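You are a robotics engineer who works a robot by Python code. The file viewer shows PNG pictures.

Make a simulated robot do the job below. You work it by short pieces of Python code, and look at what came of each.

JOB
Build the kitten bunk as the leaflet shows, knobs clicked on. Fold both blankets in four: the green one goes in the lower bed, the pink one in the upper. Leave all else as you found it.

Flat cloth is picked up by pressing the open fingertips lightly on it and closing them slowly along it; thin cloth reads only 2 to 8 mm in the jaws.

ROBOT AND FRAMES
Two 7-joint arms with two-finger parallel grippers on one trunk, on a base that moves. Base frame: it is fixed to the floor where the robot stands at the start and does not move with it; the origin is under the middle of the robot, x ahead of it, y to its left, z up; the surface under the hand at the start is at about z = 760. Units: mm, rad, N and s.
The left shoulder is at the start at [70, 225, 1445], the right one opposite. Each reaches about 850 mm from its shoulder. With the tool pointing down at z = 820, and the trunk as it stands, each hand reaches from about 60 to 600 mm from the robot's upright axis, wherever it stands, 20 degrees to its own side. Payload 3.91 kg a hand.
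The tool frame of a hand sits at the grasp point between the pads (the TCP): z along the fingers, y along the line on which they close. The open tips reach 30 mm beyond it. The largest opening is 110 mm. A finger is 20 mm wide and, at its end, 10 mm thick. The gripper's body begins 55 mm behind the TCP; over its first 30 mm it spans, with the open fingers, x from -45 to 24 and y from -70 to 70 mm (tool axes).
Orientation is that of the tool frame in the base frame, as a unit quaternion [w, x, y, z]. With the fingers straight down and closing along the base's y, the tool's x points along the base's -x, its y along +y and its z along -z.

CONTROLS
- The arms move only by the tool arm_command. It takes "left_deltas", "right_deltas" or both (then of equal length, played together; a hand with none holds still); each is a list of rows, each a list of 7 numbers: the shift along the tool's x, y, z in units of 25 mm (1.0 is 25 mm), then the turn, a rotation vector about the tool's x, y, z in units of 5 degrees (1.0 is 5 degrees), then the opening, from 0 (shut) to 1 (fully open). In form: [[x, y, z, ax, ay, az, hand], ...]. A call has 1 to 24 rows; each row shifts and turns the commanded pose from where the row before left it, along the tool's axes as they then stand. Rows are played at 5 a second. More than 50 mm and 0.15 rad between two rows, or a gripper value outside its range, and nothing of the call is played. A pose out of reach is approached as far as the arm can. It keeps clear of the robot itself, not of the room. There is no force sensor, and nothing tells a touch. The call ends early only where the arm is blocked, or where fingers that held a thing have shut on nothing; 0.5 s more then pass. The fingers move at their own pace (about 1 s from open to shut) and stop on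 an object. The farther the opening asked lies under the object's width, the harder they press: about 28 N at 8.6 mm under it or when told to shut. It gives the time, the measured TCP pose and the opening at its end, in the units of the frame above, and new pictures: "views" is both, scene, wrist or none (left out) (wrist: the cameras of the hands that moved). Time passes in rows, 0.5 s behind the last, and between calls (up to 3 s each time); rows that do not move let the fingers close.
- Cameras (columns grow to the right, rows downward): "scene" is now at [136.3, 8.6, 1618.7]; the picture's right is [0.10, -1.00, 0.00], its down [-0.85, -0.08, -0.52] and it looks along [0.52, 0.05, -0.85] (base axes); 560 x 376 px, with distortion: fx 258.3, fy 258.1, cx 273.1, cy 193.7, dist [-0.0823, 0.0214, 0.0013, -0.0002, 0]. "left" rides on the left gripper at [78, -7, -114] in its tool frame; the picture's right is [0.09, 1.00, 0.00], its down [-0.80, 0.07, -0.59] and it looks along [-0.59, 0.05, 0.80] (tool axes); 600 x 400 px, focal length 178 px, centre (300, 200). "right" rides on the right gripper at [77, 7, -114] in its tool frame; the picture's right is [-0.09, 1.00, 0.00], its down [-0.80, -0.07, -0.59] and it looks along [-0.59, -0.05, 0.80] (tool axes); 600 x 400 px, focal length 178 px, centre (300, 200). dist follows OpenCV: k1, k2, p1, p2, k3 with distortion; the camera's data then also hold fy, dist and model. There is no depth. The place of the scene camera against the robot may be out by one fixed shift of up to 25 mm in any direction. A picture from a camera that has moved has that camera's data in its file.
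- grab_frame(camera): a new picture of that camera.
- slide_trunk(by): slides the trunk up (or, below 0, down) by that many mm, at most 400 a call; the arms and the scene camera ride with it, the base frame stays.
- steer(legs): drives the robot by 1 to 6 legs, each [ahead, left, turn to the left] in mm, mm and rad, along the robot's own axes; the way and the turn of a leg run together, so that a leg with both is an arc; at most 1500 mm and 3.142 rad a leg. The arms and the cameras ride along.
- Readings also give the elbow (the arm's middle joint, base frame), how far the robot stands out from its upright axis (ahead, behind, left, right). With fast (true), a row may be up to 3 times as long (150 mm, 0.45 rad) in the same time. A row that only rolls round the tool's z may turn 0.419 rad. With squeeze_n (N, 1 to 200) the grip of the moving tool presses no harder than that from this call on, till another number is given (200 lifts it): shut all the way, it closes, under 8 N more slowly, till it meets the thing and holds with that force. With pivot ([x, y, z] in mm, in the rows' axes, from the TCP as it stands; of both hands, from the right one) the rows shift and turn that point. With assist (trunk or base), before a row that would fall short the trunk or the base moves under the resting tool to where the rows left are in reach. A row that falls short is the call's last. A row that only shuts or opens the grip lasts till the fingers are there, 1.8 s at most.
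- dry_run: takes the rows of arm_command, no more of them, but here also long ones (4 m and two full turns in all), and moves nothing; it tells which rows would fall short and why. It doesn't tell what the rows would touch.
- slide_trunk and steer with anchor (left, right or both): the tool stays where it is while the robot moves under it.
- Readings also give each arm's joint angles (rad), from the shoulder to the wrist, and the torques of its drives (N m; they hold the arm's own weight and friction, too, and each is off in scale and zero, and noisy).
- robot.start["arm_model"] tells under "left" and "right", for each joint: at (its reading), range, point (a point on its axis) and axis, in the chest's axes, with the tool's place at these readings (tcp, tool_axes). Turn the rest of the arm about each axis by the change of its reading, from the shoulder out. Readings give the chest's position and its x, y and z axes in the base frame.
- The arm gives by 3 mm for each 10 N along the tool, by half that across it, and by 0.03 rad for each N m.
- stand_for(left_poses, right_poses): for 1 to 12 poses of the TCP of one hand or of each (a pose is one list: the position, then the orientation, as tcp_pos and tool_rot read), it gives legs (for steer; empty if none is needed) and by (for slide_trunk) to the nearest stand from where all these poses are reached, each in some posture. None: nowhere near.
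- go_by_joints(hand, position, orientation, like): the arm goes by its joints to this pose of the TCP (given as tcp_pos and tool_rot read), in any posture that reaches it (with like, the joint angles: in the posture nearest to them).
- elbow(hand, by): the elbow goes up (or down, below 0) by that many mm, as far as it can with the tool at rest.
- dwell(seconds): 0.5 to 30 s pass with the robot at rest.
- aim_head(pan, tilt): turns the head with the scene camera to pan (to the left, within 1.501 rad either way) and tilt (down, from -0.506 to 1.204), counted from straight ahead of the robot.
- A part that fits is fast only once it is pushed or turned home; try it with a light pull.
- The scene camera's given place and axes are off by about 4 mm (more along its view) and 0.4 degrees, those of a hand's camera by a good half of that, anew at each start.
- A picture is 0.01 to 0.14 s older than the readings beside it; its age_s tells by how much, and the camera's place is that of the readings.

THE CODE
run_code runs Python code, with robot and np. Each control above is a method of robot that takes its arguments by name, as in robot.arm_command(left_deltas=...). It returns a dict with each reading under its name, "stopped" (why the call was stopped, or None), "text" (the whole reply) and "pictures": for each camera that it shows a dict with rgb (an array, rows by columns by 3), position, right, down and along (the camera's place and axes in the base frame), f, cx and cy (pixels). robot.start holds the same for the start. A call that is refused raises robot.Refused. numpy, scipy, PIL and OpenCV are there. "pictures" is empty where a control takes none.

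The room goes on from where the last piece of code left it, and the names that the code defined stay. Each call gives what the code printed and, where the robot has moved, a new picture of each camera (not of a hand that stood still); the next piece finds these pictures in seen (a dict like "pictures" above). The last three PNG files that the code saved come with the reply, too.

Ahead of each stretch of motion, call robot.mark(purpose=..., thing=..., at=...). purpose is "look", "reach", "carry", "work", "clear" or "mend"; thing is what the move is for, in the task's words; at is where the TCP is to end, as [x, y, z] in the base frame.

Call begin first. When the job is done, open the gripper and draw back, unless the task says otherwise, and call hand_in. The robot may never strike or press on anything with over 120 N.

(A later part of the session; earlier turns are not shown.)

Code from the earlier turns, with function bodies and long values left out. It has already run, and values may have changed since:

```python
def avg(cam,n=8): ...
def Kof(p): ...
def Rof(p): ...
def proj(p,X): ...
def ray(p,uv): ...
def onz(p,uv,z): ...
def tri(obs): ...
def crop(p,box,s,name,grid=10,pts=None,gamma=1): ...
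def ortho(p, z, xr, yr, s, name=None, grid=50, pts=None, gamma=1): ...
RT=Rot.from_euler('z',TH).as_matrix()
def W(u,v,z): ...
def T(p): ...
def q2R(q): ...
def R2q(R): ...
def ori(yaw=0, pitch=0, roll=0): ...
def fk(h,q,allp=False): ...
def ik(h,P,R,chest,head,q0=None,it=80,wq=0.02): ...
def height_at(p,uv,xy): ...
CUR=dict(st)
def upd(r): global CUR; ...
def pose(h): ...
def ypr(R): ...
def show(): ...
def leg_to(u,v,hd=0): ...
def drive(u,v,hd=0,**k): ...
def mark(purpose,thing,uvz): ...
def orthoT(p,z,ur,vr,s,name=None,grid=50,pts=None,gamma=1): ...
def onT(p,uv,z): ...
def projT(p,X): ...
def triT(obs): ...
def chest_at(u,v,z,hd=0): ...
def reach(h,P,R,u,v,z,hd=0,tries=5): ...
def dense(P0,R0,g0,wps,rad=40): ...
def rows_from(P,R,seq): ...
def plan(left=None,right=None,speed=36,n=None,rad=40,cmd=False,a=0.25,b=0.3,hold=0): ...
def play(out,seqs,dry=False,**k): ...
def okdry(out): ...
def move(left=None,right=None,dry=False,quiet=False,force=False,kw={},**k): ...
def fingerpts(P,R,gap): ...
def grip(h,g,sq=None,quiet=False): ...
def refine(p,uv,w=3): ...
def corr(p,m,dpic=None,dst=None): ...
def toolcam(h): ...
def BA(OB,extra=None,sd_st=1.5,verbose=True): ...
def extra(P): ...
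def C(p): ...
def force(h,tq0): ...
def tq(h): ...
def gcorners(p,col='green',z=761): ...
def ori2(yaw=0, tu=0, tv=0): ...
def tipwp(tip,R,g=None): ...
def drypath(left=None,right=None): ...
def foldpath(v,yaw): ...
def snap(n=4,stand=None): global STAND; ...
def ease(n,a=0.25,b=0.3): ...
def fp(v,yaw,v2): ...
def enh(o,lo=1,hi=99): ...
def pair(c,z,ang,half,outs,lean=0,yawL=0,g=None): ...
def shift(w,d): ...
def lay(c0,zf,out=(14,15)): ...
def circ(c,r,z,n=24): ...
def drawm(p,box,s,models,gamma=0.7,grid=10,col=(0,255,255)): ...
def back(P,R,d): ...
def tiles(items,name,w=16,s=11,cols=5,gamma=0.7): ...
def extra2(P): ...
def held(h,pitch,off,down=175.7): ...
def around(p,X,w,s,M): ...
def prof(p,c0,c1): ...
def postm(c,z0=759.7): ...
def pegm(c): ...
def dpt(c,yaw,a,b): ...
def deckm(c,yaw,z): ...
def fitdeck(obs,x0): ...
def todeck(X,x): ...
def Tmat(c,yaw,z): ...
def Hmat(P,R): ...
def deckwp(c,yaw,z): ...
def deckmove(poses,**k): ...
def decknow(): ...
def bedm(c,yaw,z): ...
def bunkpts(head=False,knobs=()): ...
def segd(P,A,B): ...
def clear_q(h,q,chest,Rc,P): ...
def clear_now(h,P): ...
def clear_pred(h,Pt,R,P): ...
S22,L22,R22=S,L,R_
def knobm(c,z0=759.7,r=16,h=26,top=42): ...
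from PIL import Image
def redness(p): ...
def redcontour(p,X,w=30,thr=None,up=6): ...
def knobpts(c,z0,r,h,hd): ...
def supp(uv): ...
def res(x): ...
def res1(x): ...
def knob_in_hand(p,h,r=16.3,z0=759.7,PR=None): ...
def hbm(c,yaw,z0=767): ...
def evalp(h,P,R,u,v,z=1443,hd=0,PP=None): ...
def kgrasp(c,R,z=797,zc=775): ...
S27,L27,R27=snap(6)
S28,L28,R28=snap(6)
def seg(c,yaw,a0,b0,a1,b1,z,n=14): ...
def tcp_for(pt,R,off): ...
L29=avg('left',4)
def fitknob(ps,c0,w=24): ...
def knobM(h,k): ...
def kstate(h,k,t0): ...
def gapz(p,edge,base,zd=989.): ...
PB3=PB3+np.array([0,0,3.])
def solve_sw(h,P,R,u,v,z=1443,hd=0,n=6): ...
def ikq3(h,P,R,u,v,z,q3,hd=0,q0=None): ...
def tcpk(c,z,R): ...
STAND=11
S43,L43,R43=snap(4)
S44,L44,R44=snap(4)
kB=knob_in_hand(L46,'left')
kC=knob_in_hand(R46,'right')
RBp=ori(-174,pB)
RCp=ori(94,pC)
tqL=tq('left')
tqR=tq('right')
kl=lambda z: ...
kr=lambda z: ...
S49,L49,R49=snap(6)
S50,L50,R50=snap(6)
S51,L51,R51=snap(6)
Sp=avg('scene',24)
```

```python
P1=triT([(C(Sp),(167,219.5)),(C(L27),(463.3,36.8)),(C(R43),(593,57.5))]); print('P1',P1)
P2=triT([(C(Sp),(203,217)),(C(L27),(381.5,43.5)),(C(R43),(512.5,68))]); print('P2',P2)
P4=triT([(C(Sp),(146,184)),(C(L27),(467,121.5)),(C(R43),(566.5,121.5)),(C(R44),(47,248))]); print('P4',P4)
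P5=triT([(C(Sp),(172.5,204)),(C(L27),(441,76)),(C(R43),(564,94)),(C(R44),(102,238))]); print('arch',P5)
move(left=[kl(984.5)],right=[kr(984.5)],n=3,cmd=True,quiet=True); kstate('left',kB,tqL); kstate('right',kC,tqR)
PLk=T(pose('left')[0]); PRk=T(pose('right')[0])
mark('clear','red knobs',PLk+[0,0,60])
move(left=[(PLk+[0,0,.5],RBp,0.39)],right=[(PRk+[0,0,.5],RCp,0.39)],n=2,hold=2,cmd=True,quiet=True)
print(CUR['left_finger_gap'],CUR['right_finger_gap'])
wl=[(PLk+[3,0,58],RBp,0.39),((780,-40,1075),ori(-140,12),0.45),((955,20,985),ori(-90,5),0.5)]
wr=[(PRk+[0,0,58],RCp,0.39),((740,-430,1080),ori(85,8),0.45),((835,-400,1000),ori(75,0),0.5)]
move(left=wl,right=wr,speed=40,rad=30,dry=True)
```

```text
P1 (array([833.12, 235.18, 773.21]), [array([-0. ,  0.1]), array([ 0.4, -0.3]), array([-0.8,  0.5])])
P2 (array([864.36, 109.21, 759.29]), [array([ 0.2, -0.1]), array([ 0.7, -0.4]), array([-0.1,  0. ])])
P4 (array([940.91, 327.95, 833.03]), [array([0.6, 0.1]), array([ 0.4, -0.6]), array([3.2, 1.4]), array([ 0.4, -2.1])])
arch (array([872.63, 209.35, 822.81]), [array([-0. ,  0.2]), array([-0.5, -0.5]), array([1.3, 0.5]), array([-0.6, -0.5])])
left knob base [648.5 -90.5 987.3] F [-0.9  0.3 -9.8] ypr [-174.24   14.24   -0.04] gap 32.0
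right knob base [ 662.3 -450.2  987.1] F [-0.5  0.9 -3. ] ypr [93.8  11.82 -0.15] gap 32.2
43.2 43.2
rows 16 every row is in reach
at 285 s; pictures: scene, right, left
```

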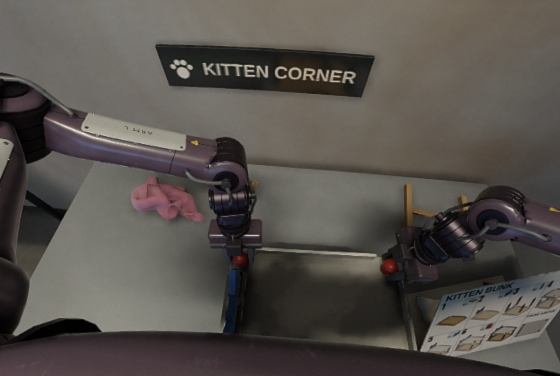

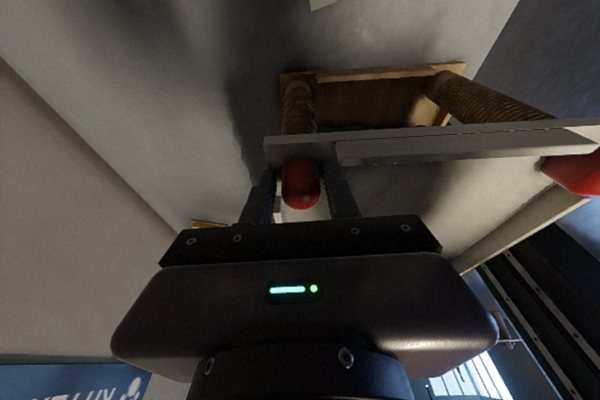

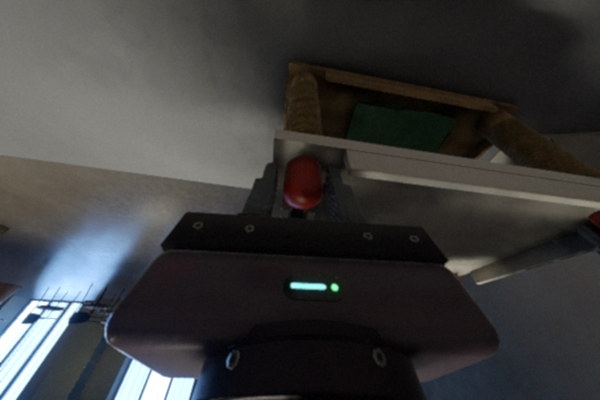

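```python
wl=[(PLk+[3,0,58],RBp,0.39),((780,-95,1075),ori(-140,12),0.45),((937,-115,1005),ori(-95,6),0.5)]
wr=[(PRk+[0,0,58],RCp,0.39),((740,-425,1080),ori(85,8),0.45),((825,-345,1000),ori(72,4),0.5)]
mark('reach','pink blanket',(925,345,1005))
move(left=wl,right=wr,speed=40,rad=30)
print(clear_now('left',PB3),clear_now('right',PB3))
S52,L52,R52=snap(4)
```

```text
rows 15
t 288.9 stopped None base uv [ 331.82 -199.89] head -0.25 chest z 1443.0 out [670.0, 260.0, 310.0, 440.0]
  left [ 937.3  -114.38 1005.4 ] ypr [-95.21   5.87   0.15] gap 56.0 elb [ 690.91   31.92 1374.  ] q [ 1.36  0.09 -1.89  0.67 -1.13  0.21  0.56] tq [18.3  -0.74  5.72 -1.88  0.23 -0.1   0.07]
  right [ 825.32 -345.55  999.6 ] ypr [72.12  4.21  0.27] gap 54.2 elb [ 652.32 -570.69 1378.  ] q [ 1.34  0.56 -1.83  1.46 -1.1  -0.12  1.19] tq [16.83  0.8   6.96  0.67  0.04  0.08  0.02]
{'upper': 255, 'fore': 264, 'j5': 261, 'wrist': 229, 'body': 174, 'cam': 269} {'upper': 304, 'fore': 240, 'j5': 165, 'wrist': 116, 'body': 70, 'cam': 117}
at 289 s; pictures: scene, right, left
```

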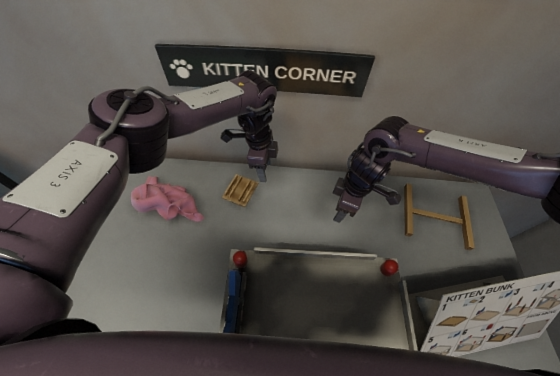

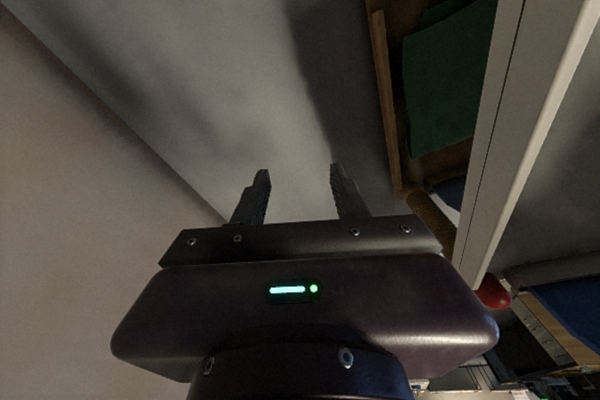

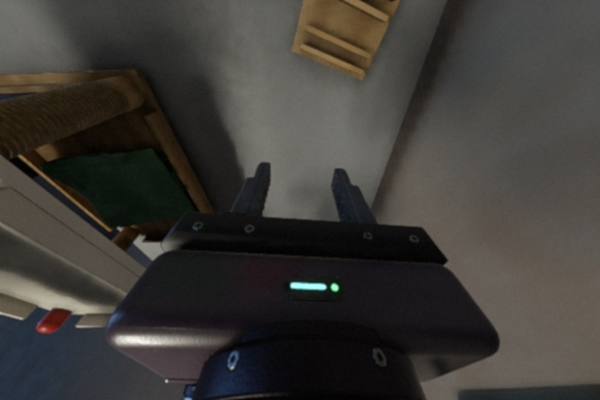

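```python
drive(315,255,0); STAND=12
S53,L53,R53=snap(10)
Image.fromarray(crop(L53,(170,0,430,230),5,None,gamma=.8)).save('a.png')
Image.fromarray(crop(R53,(150,0,410,230),5,None,gamma=.8)).save('b.png')
uv=projT(C(S53),np.array([920,250,790.]))[0].astype(int)
Image.fromarray(crop(S53,(uv[0]-55,uv[1]-40,uv[0]+55,uv[1]+40),11,None,gamma=.8)).save('c.png')
```

```text
t 292.4 stopped None base uv [311.46 255.68] head -0.02 chest z 1443.0 out [670.0, 260.0, 310.0, 440.0]
  left [ 919.7   346.04 1005.3 ] ypr [-94.88   5.87   0.13] gap 56.0 elb [ 673.15  490.21 1374.  ] q [ 1.36  0.09 -1.89  0.67 -1.13  0.21  0.56] tq [17.76 -1.38  5.24 -2.36  0.14  0.06  0.06]
  right [ 809.01  115.04 1000.1 ] ypr [72.28  3.96  0.34] gap 54.2 elb [ 637.98 -111.25 1378.  ] q [ 1.34  0.56 -1.83  1.46 -1.11 -0.12  1.19] tq [16.66  0.05  6.59  0.36  0.02  0.1   0.  ]
at 292 s; pictures: scene, right, left, a.png, b.png, c.png
```

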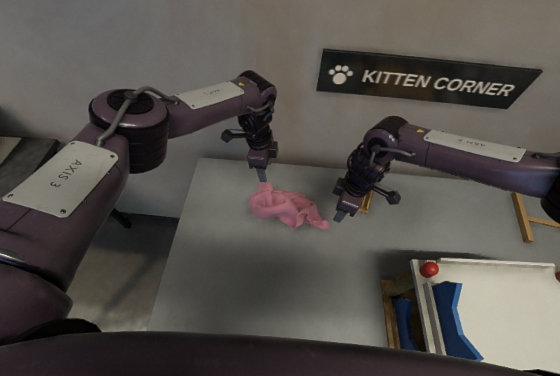

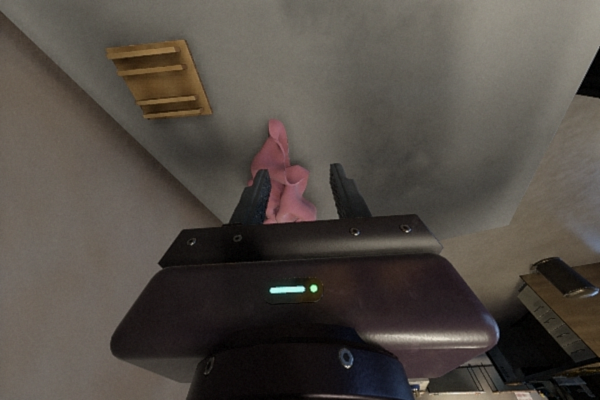

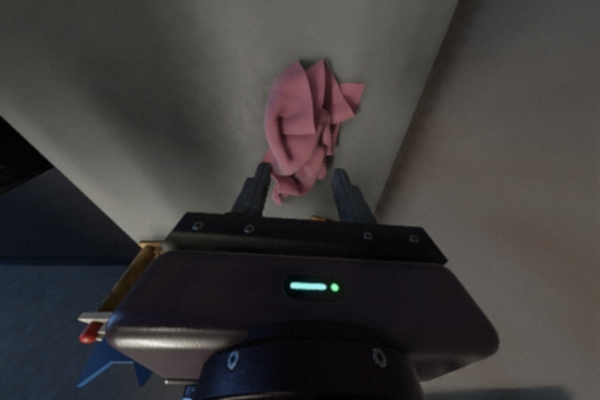

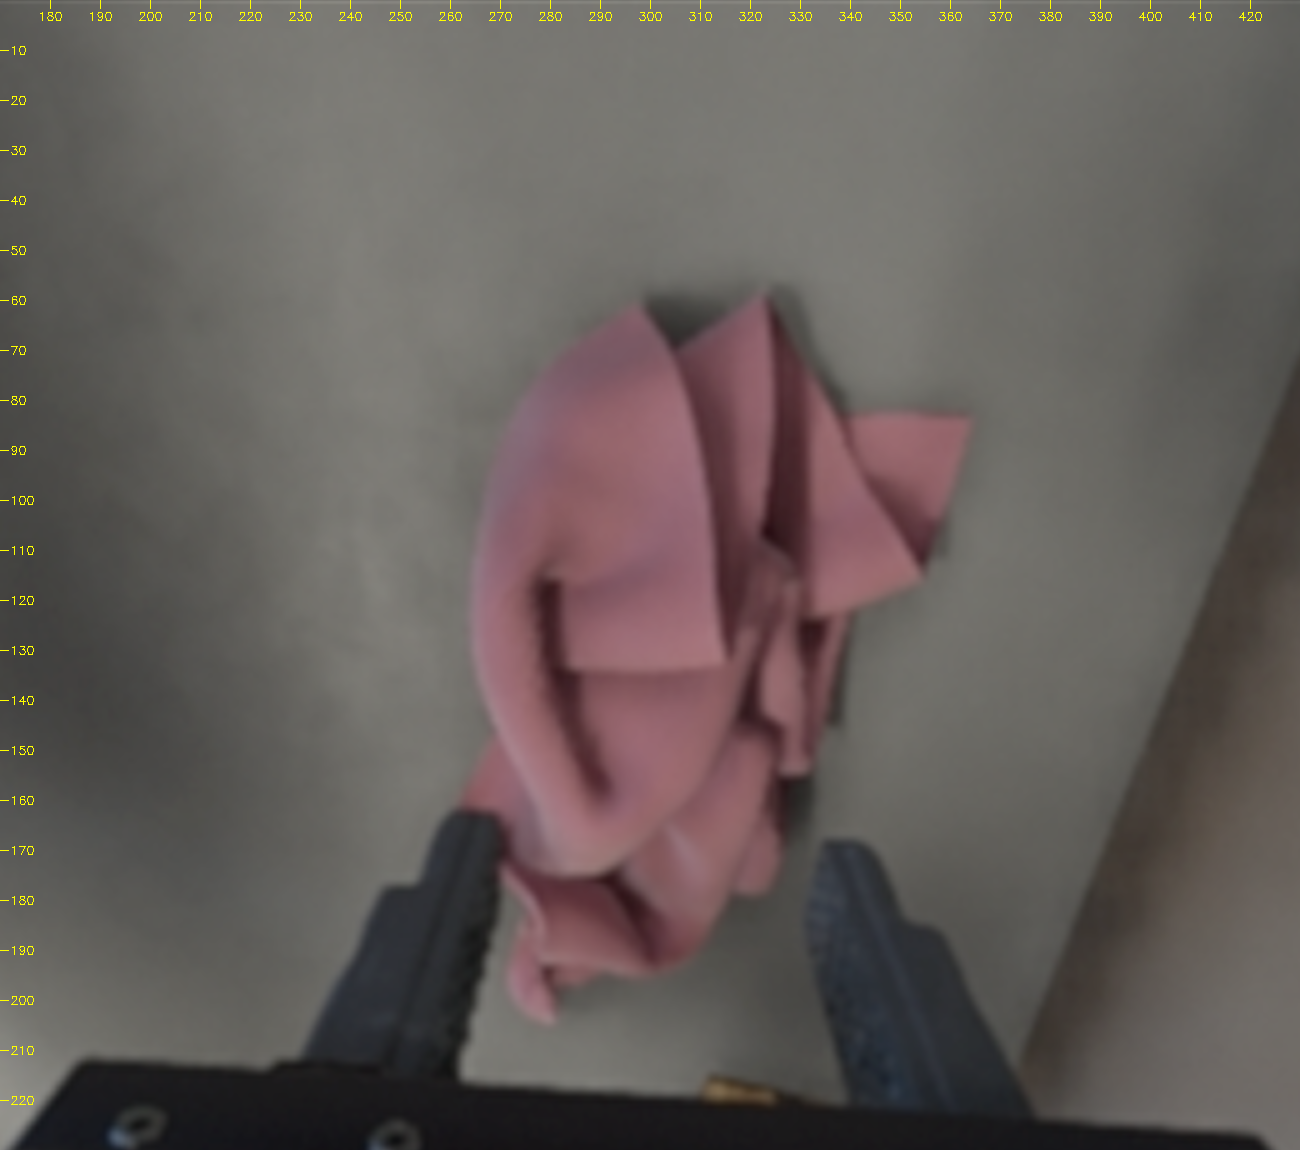

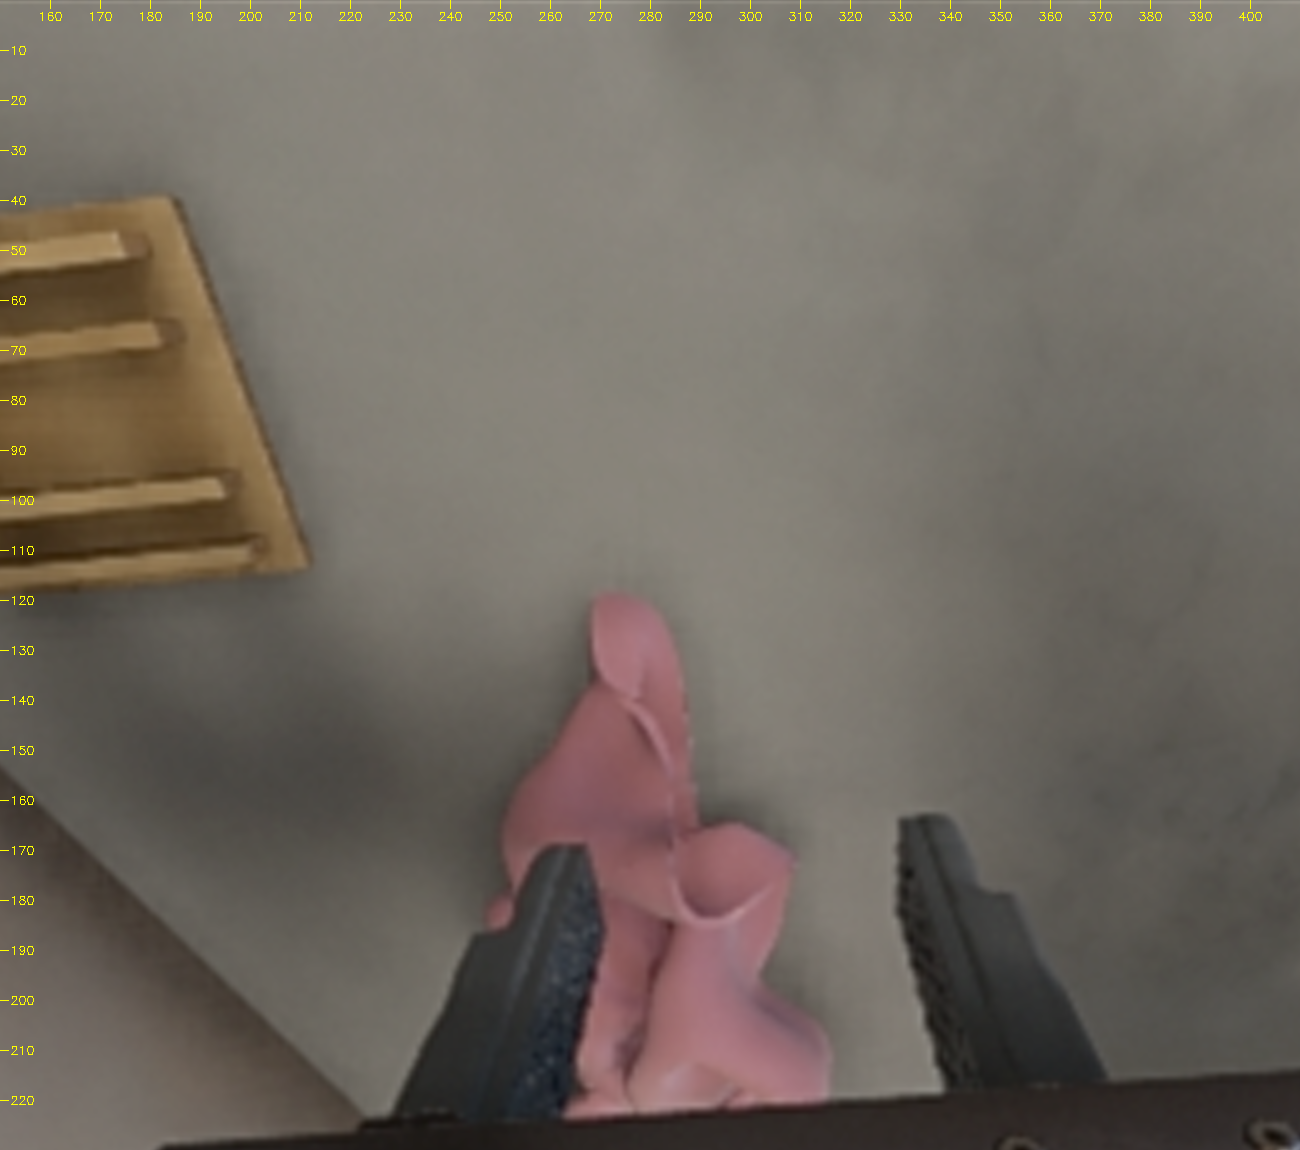

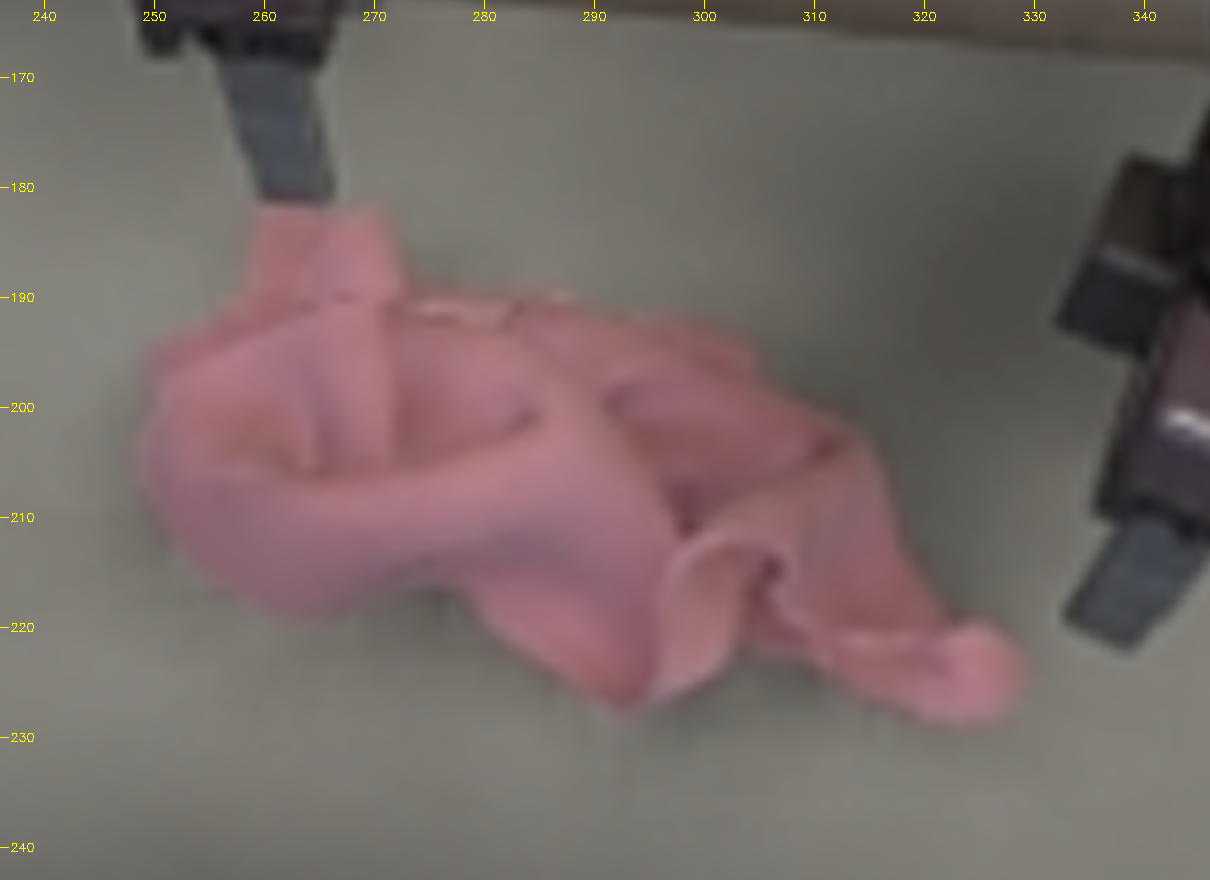

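```python
o1=orthoT(C(L53),763,(920,1080),(280,450),5,None,grid=20,gamma=.8)
o2=orthoT(C(L22),763,(920,1080),(280,450),5,None,grid=20,gamma=.8)
Image.fromarray(np.hstack([o1,o2])).save('a.png')
print(np.ravel(onT(C(L53),(364.3,83),763)))
Image.fromarray(np.hstack([crop(L53,(310,50,380,135),10,None,gamma=.7),crop(L22,(530,0,600,85),10,None,gamma=.7)])).save('b.png')
Image.fromarray(np.hstack([crop(L28,(345,145,430,205),8,None,gamma=.7),crop(L29,(345,155,435,215),8,None,gamma=.7)])).save('c.png')
```

```text
[1022.97  380.73  763.  ]
at 292 s; pictures: a.png, b.png, c.png
```

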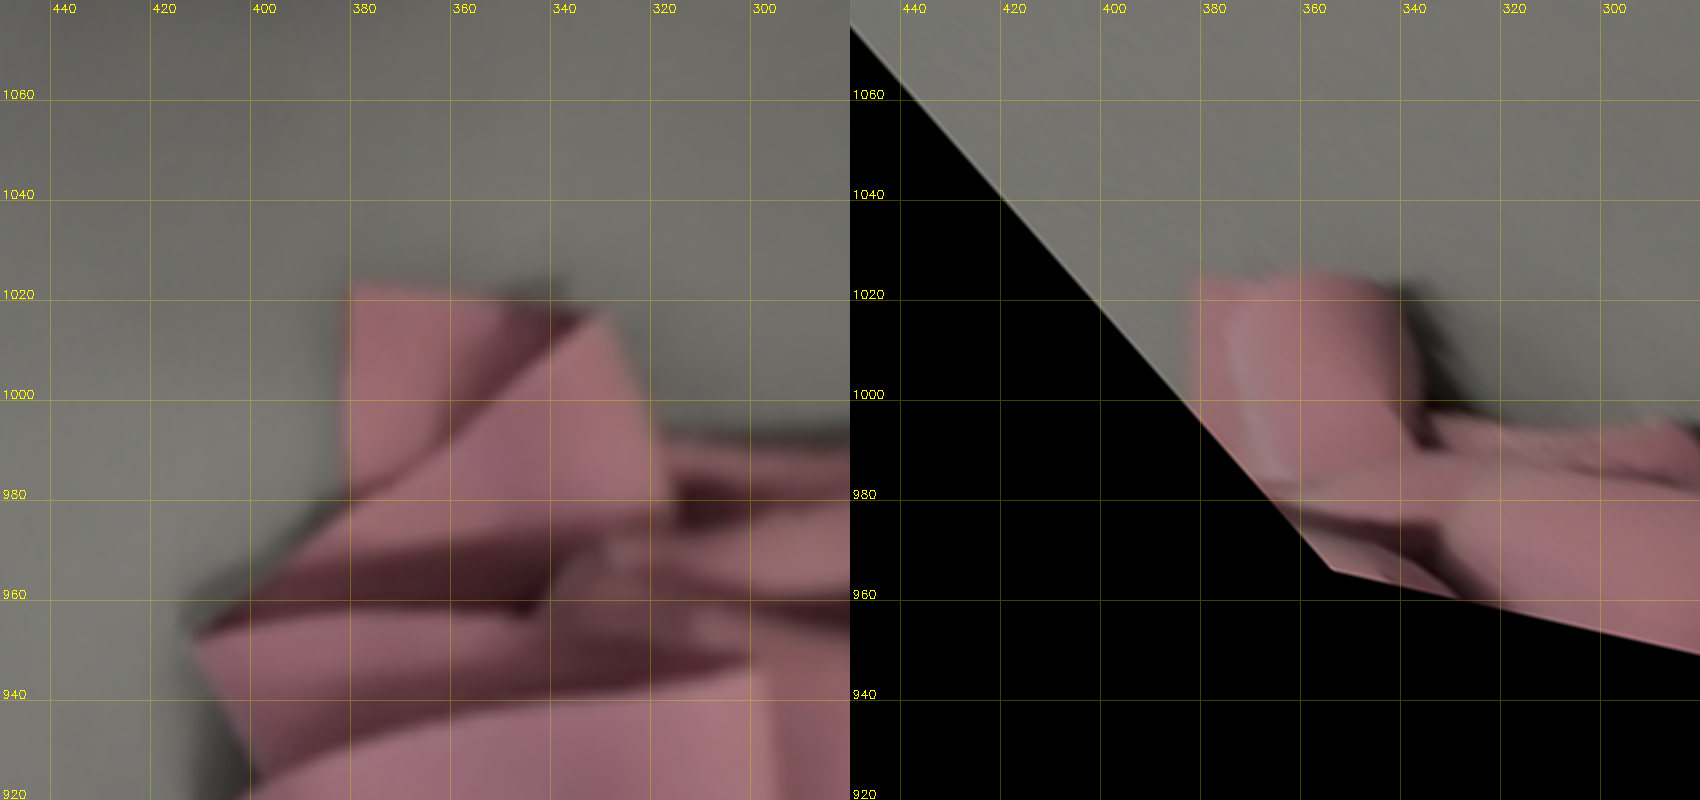

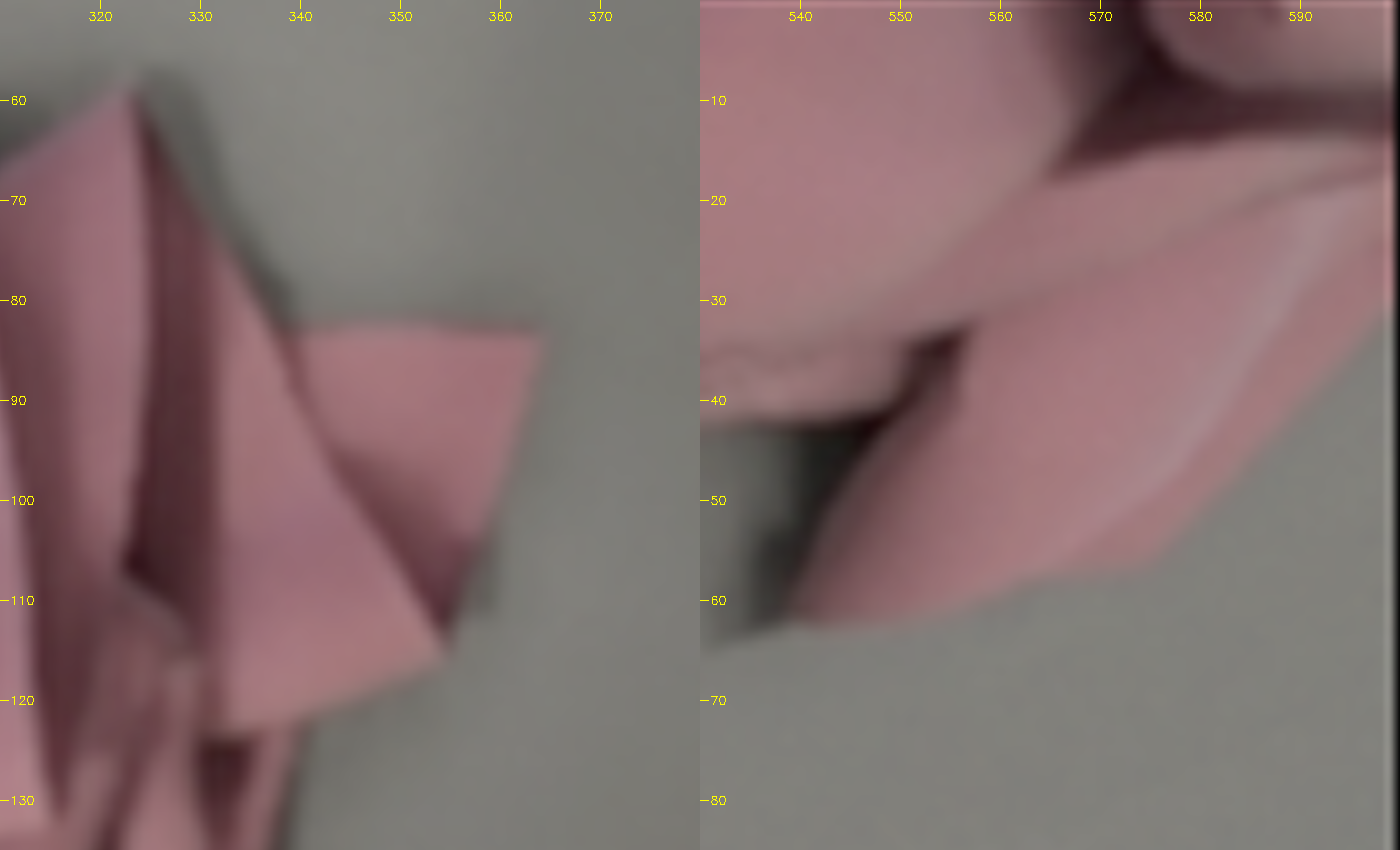

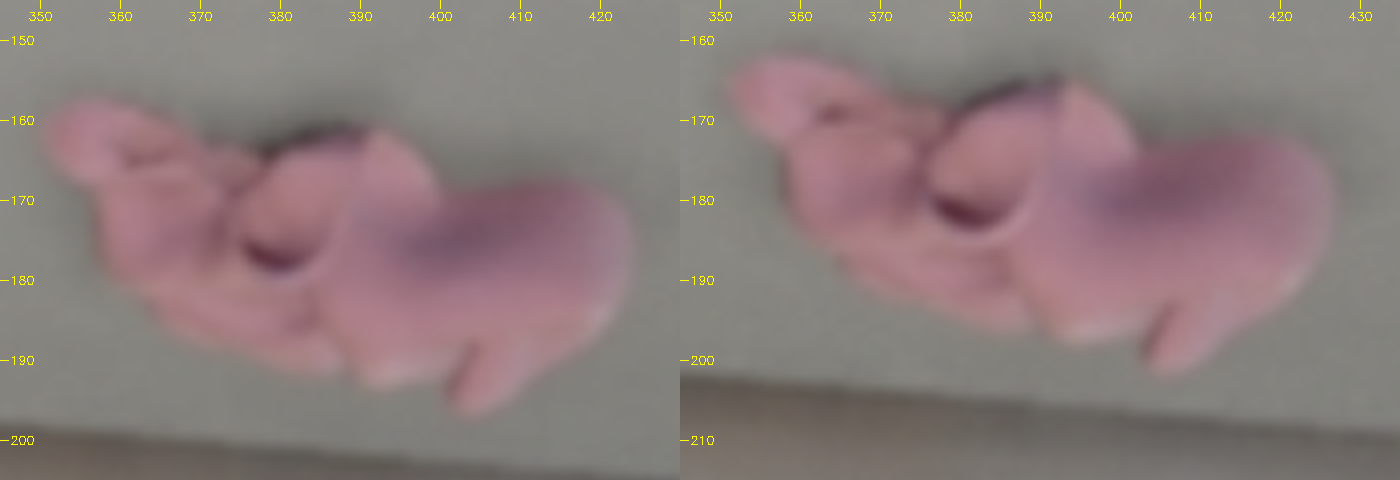

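```python
P4=triT([(C(L53),(315,133)),(C(S53),(270.8,190.3)),(C(L27),(467,121.5)),(C(Sp),(146,184))]); print('P4',P4)
def along_ray(pa,uva,pb,poly,zs=np.arange(760,870,.5)):
    X=np.array([np.ravel(onT(C(pa),uva,z)) for z in zs]); uv=projT(C(pb),X); poly=np.array(poly,float)
    D=np.vstack([np.linspace(poly[i],poly[i+1],40) for i in range(len(poly)-1)])
    d=np.linalg.norm(uv[:,None]-D[None],axis=2).min(1); k=np.argmin(d); return X[k].round(),round(d[k],1)
e1L27=[(467,121.5),(473,109),(479.5,96.5)]
for uv in((315,133),(305,134),(295,134.3),(285,134)): print('edge1',along_ray(L53,uv,L27,e1L27),along_ray(L53,uv,Sp,[(146,184),(146.3,190),(145.8,197)]))
e2S=[(270.8,190.3),(265,191),(258,194),(251,198.5)]
for uv in((315,133),(313,115),(311,95),(306,75),(298,61)): print('edge2',along_ray(L53,uv,S53,e2S))
print('roll top',triT([(C(L53),(292,160)),(C(S53),(284,201))]))
print('fold',triT([(C(L53),(354,115)),(C(S53),(270,182.5))]))
Image.fromarray(np.hstack([crop(L53,(265,85,335,180),9,None,gamma=.9),crop(L27,(445,80,515,135),9,None,gamma=.9).repeat(1,0) if False else np.pad(crop(L27,(445,80,515,135),9,None,gamma=.9),((0,360),(0,0),(0,0)))])).save('a.png')
```

```text
P4 (array([940.18, 326.96, 835.77]), [array([-0.3, -0.6]), array([ 0.1, -0.1]), array([ 0.8, -0.1]), array([ 0.5, -0.1])])
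edge1 (array([941., 326., 835.]), np.float64(0.0)) (array([941., 327., 838.]), np.float64(0.6))
edge1 (array([925., 322., 829.]), np.float64(0.1)) (array([925., 323., 833.]), np.float64(0.1))
edge1 (array([909., 318., 822.]), np.float64(0.1)) (array([909., 320., 827.]), np.float64(0.1))
edge1 (array([892., 317., 817.]), np.float64(4.7)) (array([893., 318., 821.]), np.float64(0.0))
edge2 (array([941., 326., 836.]), np.float64(0.4))
edge2 (array([937., 351., 830.]), np.float64(0.0))
edge2 (array([933., 373., 813.]), np.float64(0.1))
edge2 (array([926., 395., 795.]), np.float64(0.1))
edge2 (array([914., 412., 798.]), np.float64(4.0))
roll top (array([903.22, 276.68, 832.09]), [array([-0.1, -0.2]), array([ 0.1, -0.1])])
fold (array([1010.34,  337.25,  781.21]), [array([-0.4, -0.6]), array([ 0.2, -0.2])])
at 292 s; pictures: a.png
```

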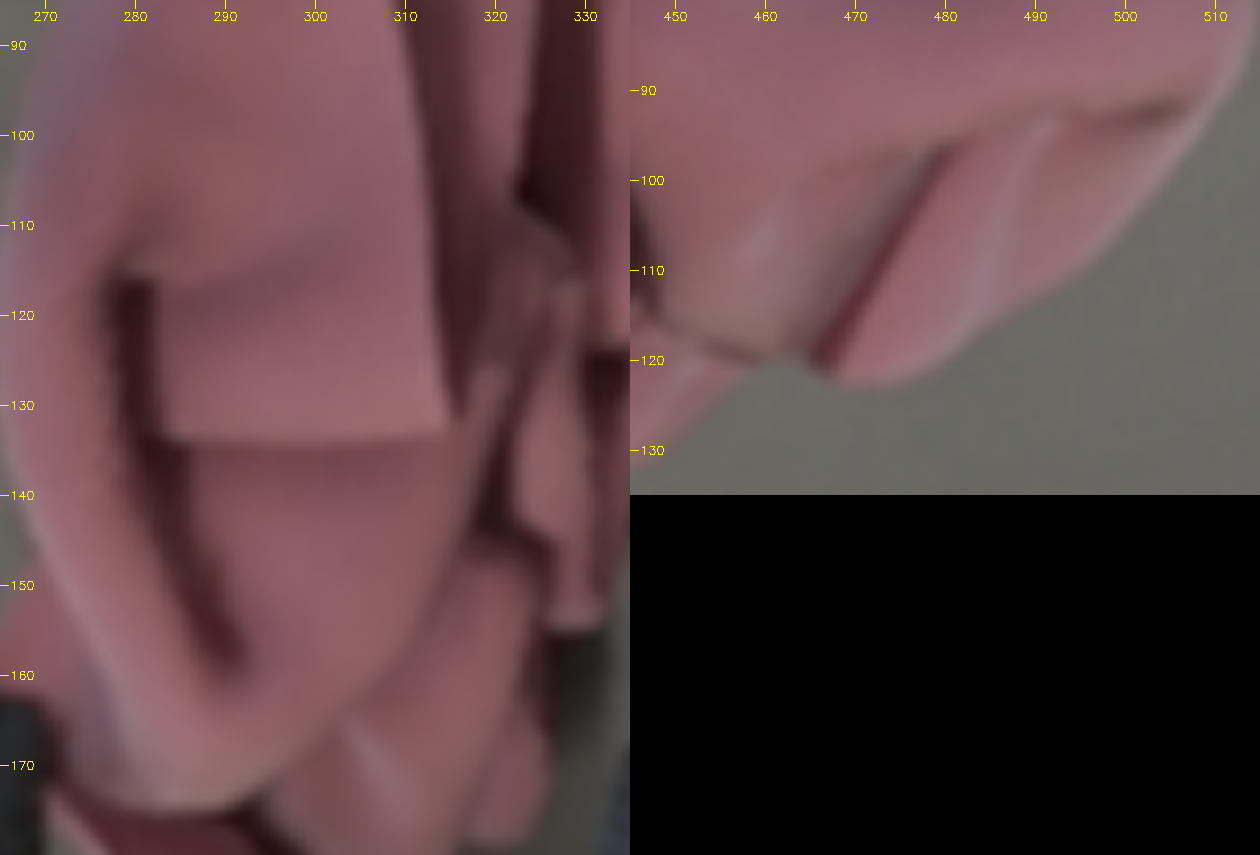

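```python
P4=np.array([940.4,326.7,836.]); e1=np.array([-32,-7,-11.5]); e1/=np.linalg.norm(e1); e2=np.array([-4,25,-6.]); e2-=e1*(e1@e2); e2/=np.linalg.norm(e2)
nn=np.cross(e2,e1); print(e1,e2,nn)
def frame(x,z):
    z=np.array(z,float); z/=np.linalg.norm(z); x=np.array(x,float); x-=z*(x@z); x/=np.linalg.norm(x); return RT@np.c_[x,np.cross(z,x),z]
th=np.radians(31); zt=np.cos(th)*e2-np.sin(th)*nn; yup=np.cos(th)*nn+np.sin(th)*e2
RP=frame(e1,zt); print(zt,yup,T(RP[:,1]))
E=P4+14*e1; tP=E+12*yup-7*zt; print(tP)
for st in((311.5,255.7),(345,305)):
  for tz in(1370,1330,1290,1260):
    for q3 in(-0.9,-1.4,-1.8):
        o=ikq3('right',tP,RP,st[0],st[1],tz,q3)
        if o: print(st,tz,o[0],o[1],o[2])
print([np.ravel(tri([(C(R44),(49,235)),(C(L53),uv)])[0])@RT for uv in((315,135),(309,152),(303,163))])
```

```text
[-0.92 -0.2  -0.33] [-0.13  0.97 -0.22] [-0.36  0.16  0.92]
[ 0.08  0.74 -0.66] [-0.38  0.64  0.67] [-0.38  0.64  0.67]
[922.4  326.3  844.06]
(311.5, 255.7) 1290 100 [ 1.07 -0.01 -1.4   0.43 -0.82  0.43  1.55] {'upper': 100, 'fore': 120, 'j5': 252, 'wrist': 289, 'body': 360, 'cam': 284}
(311.5, 255.7) 1290 89 [ 1.15  0.08 -1.8   0.64 -0.48  0.57  1.98] {'upper': 89, 'fore': 107, 'j5': 243, 'wrist': 290, 'body': 360, 'cam': 284}
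(311.5, 255.7) 1260 81 [ 0.99  0.   -0.9   0.47 -1.05  0.04  1.26] {'upper': 81, 'fore': 103, 'j5': 243, 'wrist': 289, 'body': 360, 'cam': 284}
(311.5, 255.7) 1260 64 [ 1.09  0.1  -1.4   0.66 -0.81  0.36  1.66] {'upper': 64, 'fore': 85, 'j5': 247, 'wrist': 289, 'body': 360, 'cam': 284}
(311.5, 255.7) 1260 67 [ 1.22  0.15 -1.8   0.79 -0.48  0.52  2.04] {'upper': 67, 'fore': 88, 'j5': 240, 'wrist': 290, 'body': 360, 'cam': 284}
(345, 305) 1370 180 [ 0.95 -0.05 -1.4   0.19 -0.8   0.55  1.34] {'upper': 180, 'fore': 197, 'j5': 263, 'wrist': 289, 'body': 360, 'cam': 284}
(345, 305) 1370 144 [ 1.    0.11 -1.8   0.55 -0.41  0.62  1.85] {'upper': 144, 'fore': 160, 'j5': 249, 'wrist': 290, 'body': 360, 'cam': 284}
(345, 305) 1330 111 [ 0.84  0.11 -0.9   0.53 -1.01  0.09  1.15] {'upper': 111, 'fore': 127, 'j5': 245, 'wrist': 289, 'body': 360, 'cam': 284}
(345, 305) 1330 99 [ 0.95  0.21 -1.4   0.7  -0.75  0.38  1.56] {'upper': 99, 'fore': 115, 'j5': 250, 'wrist': 289, 'body': 360, 'cam': 284}
(345, 305) 1330 109 [ 1.08  0.25 -1.8   0.82 -0.42  0.52  1.93] {'upper': 109, 'fore': 125, 'j5': 244, 'wrist': 290, 'body': 360, 'cam': 284}
(345, 305) 1290 74 [ 0.82  0.21 -0.9   0.79 -1.04  0.03  1.31] {'upper': 74, 'fore': 91, 'j5': 242, 'wrist': 289, 'body': 360, 'cam': 284}
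(345, 305) 1290 66 [ 1.    0.31 -1.4   0.91 -0.76  0.32  1.67] {'upper': 66, 'fore': 83, 'j5': 246, 'wrist': 289, 'body': 360, 'cam': 284}
(345, 305) 1290 84 [ 1.16  0.34 -1.8   0.99 -0.44  0.46  1.99] {'upper': 84, 'fore': 102, 'j5': 241, 'wrist': 290, 'body': 360, 'cam': 284}
(345, 305) 1260 53 [ 0.83  0.26 -0.9   0.92 -1.06  0.01  1.41] {'upper': 53, 'fore': 69, 'j5': 241, 'wrist': 289, 'body': 360, 'cam': 284}
(345, 305) 1260 48 [ 1.03  0.37 -1.4   1.03 -0.77  0.3   1.74] {'upper': 48, 'fore': 67, 'j5': 244, 'wrist': 290, 'body': 360, 'cam': 284}
(345, 305) 1260 68 [ 1.22  0.39 -1.8   1.1  -0.46  0.44  2.04] {'upper': 68, 'fore': 89, 'j5': 239, 'wrist': 290, 'body': 360, 'cam': 284}
[array([947.46, 313.08, 813.11]), array([941.54, 285.81, 821.96]), array([935.52, 266.93, 828.25])]
at 292 s; pictures: none, as the robot has not moved
```

```python
dz=155; preP=tP-85*zt
wl=[((880,440,1075),ori(-85,22),0.45),((840,505,1120),ori(-75,38),0.45)]
wr=[(preP+[0,0,dz],RP,0.37)]
mark('reach','pink blanket',tP)
move(left=wl,right=wr,speed=40,rad=40)
r=upd(robot.slide_trunk(by=-dz)); show()
print(clear_now('right',PB3))
S54,L54,R54=snap(8)
Image.fromarray(drawm(R54,(230,80,380,230),7,[np.array([P4,P4+14*e1,P4+40*e1,P4+25*e2])])).save('a.png')
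```

```text
rows 12
t 295.8 stopped None base uv [311.48 255.77] head -0.02 chest z 1443.0 out [650.0, 260.0, 550.0, 390.0]
  left [ 840.96  503.96 1120.4 ] ypr [-74.83  38.14  -0.03] gap 50.0 elb [ 520.6   743.43 1398.  ] q [ 1.25  1.13 -1.48  1.58 -0.93  0.37  0.74] tq [12.82  1.98 11.17 -0.07  0.77  0.19  0.1 ]
  right [ 915.86  261.96 1055.4 ] ypr [12.47 19.32 45.37] gap 42.2 elb [ 637.23  -56.17 1313.  ] q [ 1.08  0.36 -1.32  0.95 -0.89  0.32  1.68] tq [18.93 -0.44  6.39  2.65  0.66  0.71  0.03]
t 298.2 stopped None base uv [311.48 255.77] head -0.02 chest z 1287.3 out [650.0, 260.0, 550.0, 390.0]
  left [839.83 504.37 965.5 ] ypr [-74.83  38.14  -0.03] gap 50.0 elb [ 520.86  744.39 1247.  ] q [ 1.28  1.13 -1.52  1.58 -0.92  0.38  0.76] tq [12.93  1.39 11.27  0.08  0.78  0.26  0.05]
  right [915.21 261.82 901.9 ] ypr [12.47 19.32 45.37] gap 42.2 elb [ 638.91  -57.66 1161.  ] q [ 1.1   0.37 -1.35  0.97 -0.87  0.34  1.71] tq [18.51 -0.55  6.14  2.48  0.81  0.73 -0.01]
{'upper': 25, 'fore': 41, 'j5': 214, 'wrist': 241, 'body': 297, 'cam': 218}
at 298 s; pictures: scene, right, left, a.png
```

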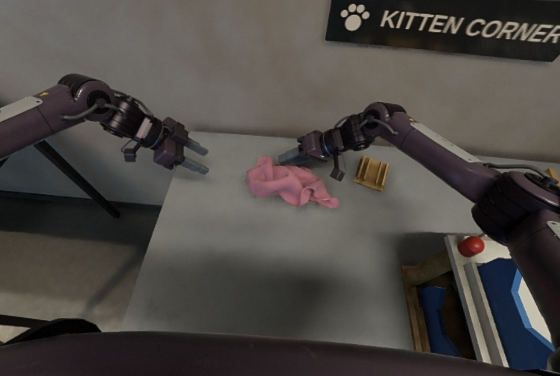

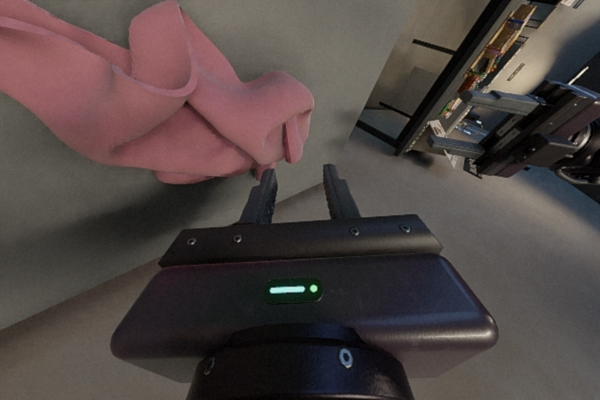

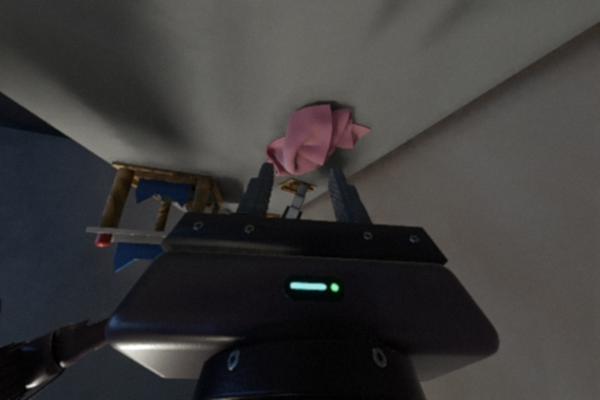

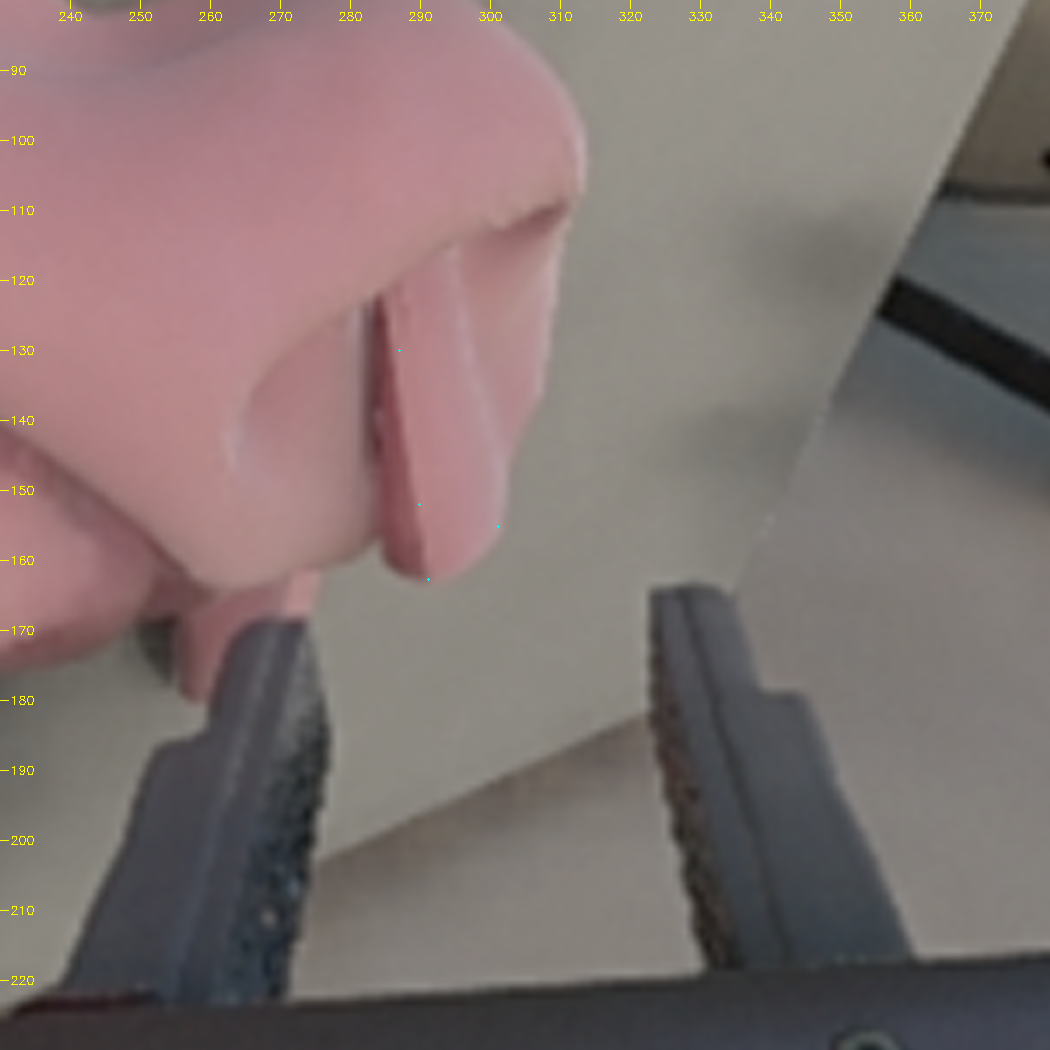

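```python
tP=E+11*yup-9*zt
print(clear_pred('right',tP,RP,PB3))
move(right=[(tP-45*zt,RP,0.44),(tP,RP,0.44)],speed=18,rad=10)
print(clear_now('right',PB3))
S55,L55,R55=snap(6)
Image.fromarray(np.hstack([crop(R55,(240,100,360,230),6,None,gamma=.8),crop(L55,(270,95,360,193),780/98,None,gamma=.7)[:780]])).save('a.png')
```

```text
(np.float64(0.1), array([ 1.09,  0.02, -1.48,  0.49, -0.77,  0.47,  1.64]), {'upper': 94, 'fore': 113, 'j5': 249, 'wrist': 288, 'body': 359, 'cam': 282})
rows 6
t 299.8 stopped None base uv [311.48 255.77] head -0.02 chest z 1287.3 out [660.0, 260.0, 560.0, 290.0]
  left [840.43 504.31 965.4 ] ypr [-74.83  38.14  -0.03] gap 50.0 elb [ 520.6   743.43 1247.  ] q [ 1.28  1.13 -1.52  1.58 -0.92  0.38  0.76] tq [12.27  1.7  11.28  0.55  0.84  0.15  0.1 ]
  right [924.32 324.3  843.2 ] ypr [12.03 19.47 45.25] gap 48.0 elb [ 647.31   35.35 1148.  ] q [ 1.08  0.05 -1.46  0.54 -0.76  0.43  1.64] tq [19.   -1.49  4.22  2.37  0.66  0.52  0.04]
{'upper': 87, 'fore': 106, 'j5': 247, 'wrist': 287, 'body': 357, 'cam': 281}
at 300 s; pictures: scene, right, a.png
```

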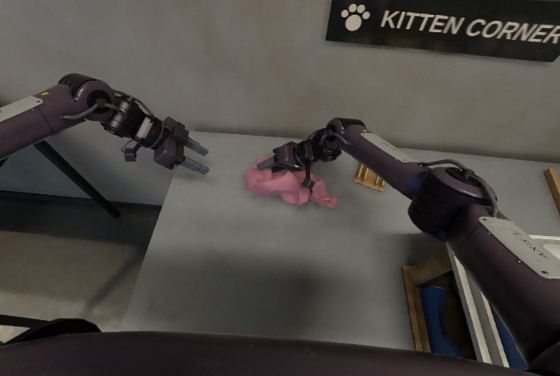

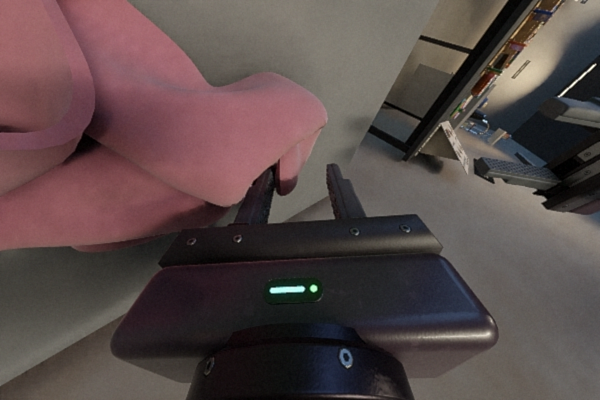

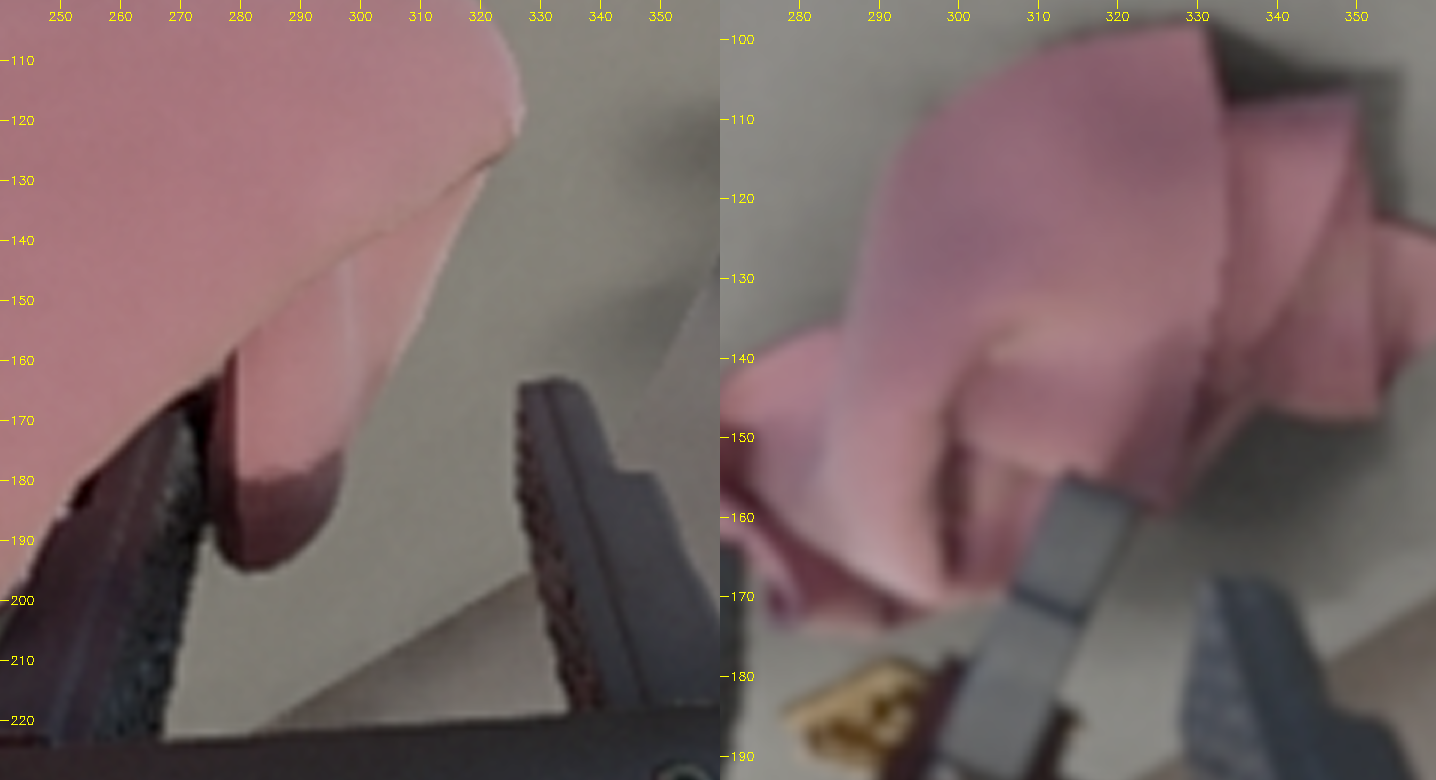

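```python
move(right=[(tP-4*yup+2*zt,RP,0.0)],n=6,hold=2,cmd=True)
R56=avg('right',6); R56['cam']='r'; R56['stand']=STAND
L56=avg('left',6); L56['cam']='l'; L56['stand']=STAND
Image.fromarray(np.hstack([crop(R56,(240,100,360,230),6,None,gamma=.8),crop(L56,(270,95,360,193),780/98,None,gamma=.7)[:780]])).save('a.png')
```

```text
rows 8
t 312.6 stopped None base uv [311.48 255.77] head -0.02 chest z 1287.3 out [660.0, 260.0, 560.0, 280.0]
  left [840.38 504.11 965.4 ] ypr [-74.83  38.14  -0.03] gap 50.0 elb [ 520.6   743.43 1247.  ] q [ 1.28  1.13 -1.52  1.58 -0.92  0.38  0.76] tq [12.26  1.84 11.35  0.07  0.85  0.23  0.08]
  right [925.34 323.09 838.9 ] ypr [12.08 19.28 45.39] gap 6.2 elb [ 647.45   43.59 1148.  ] q [ 1.08  0.03 -1.47  0.48 -0.76  0.47  1.63] tq [18.96 -1.95  3.98  2.25  0.59  0.71  0.04]
at 313 s; pictures: scene, right, a.png
```

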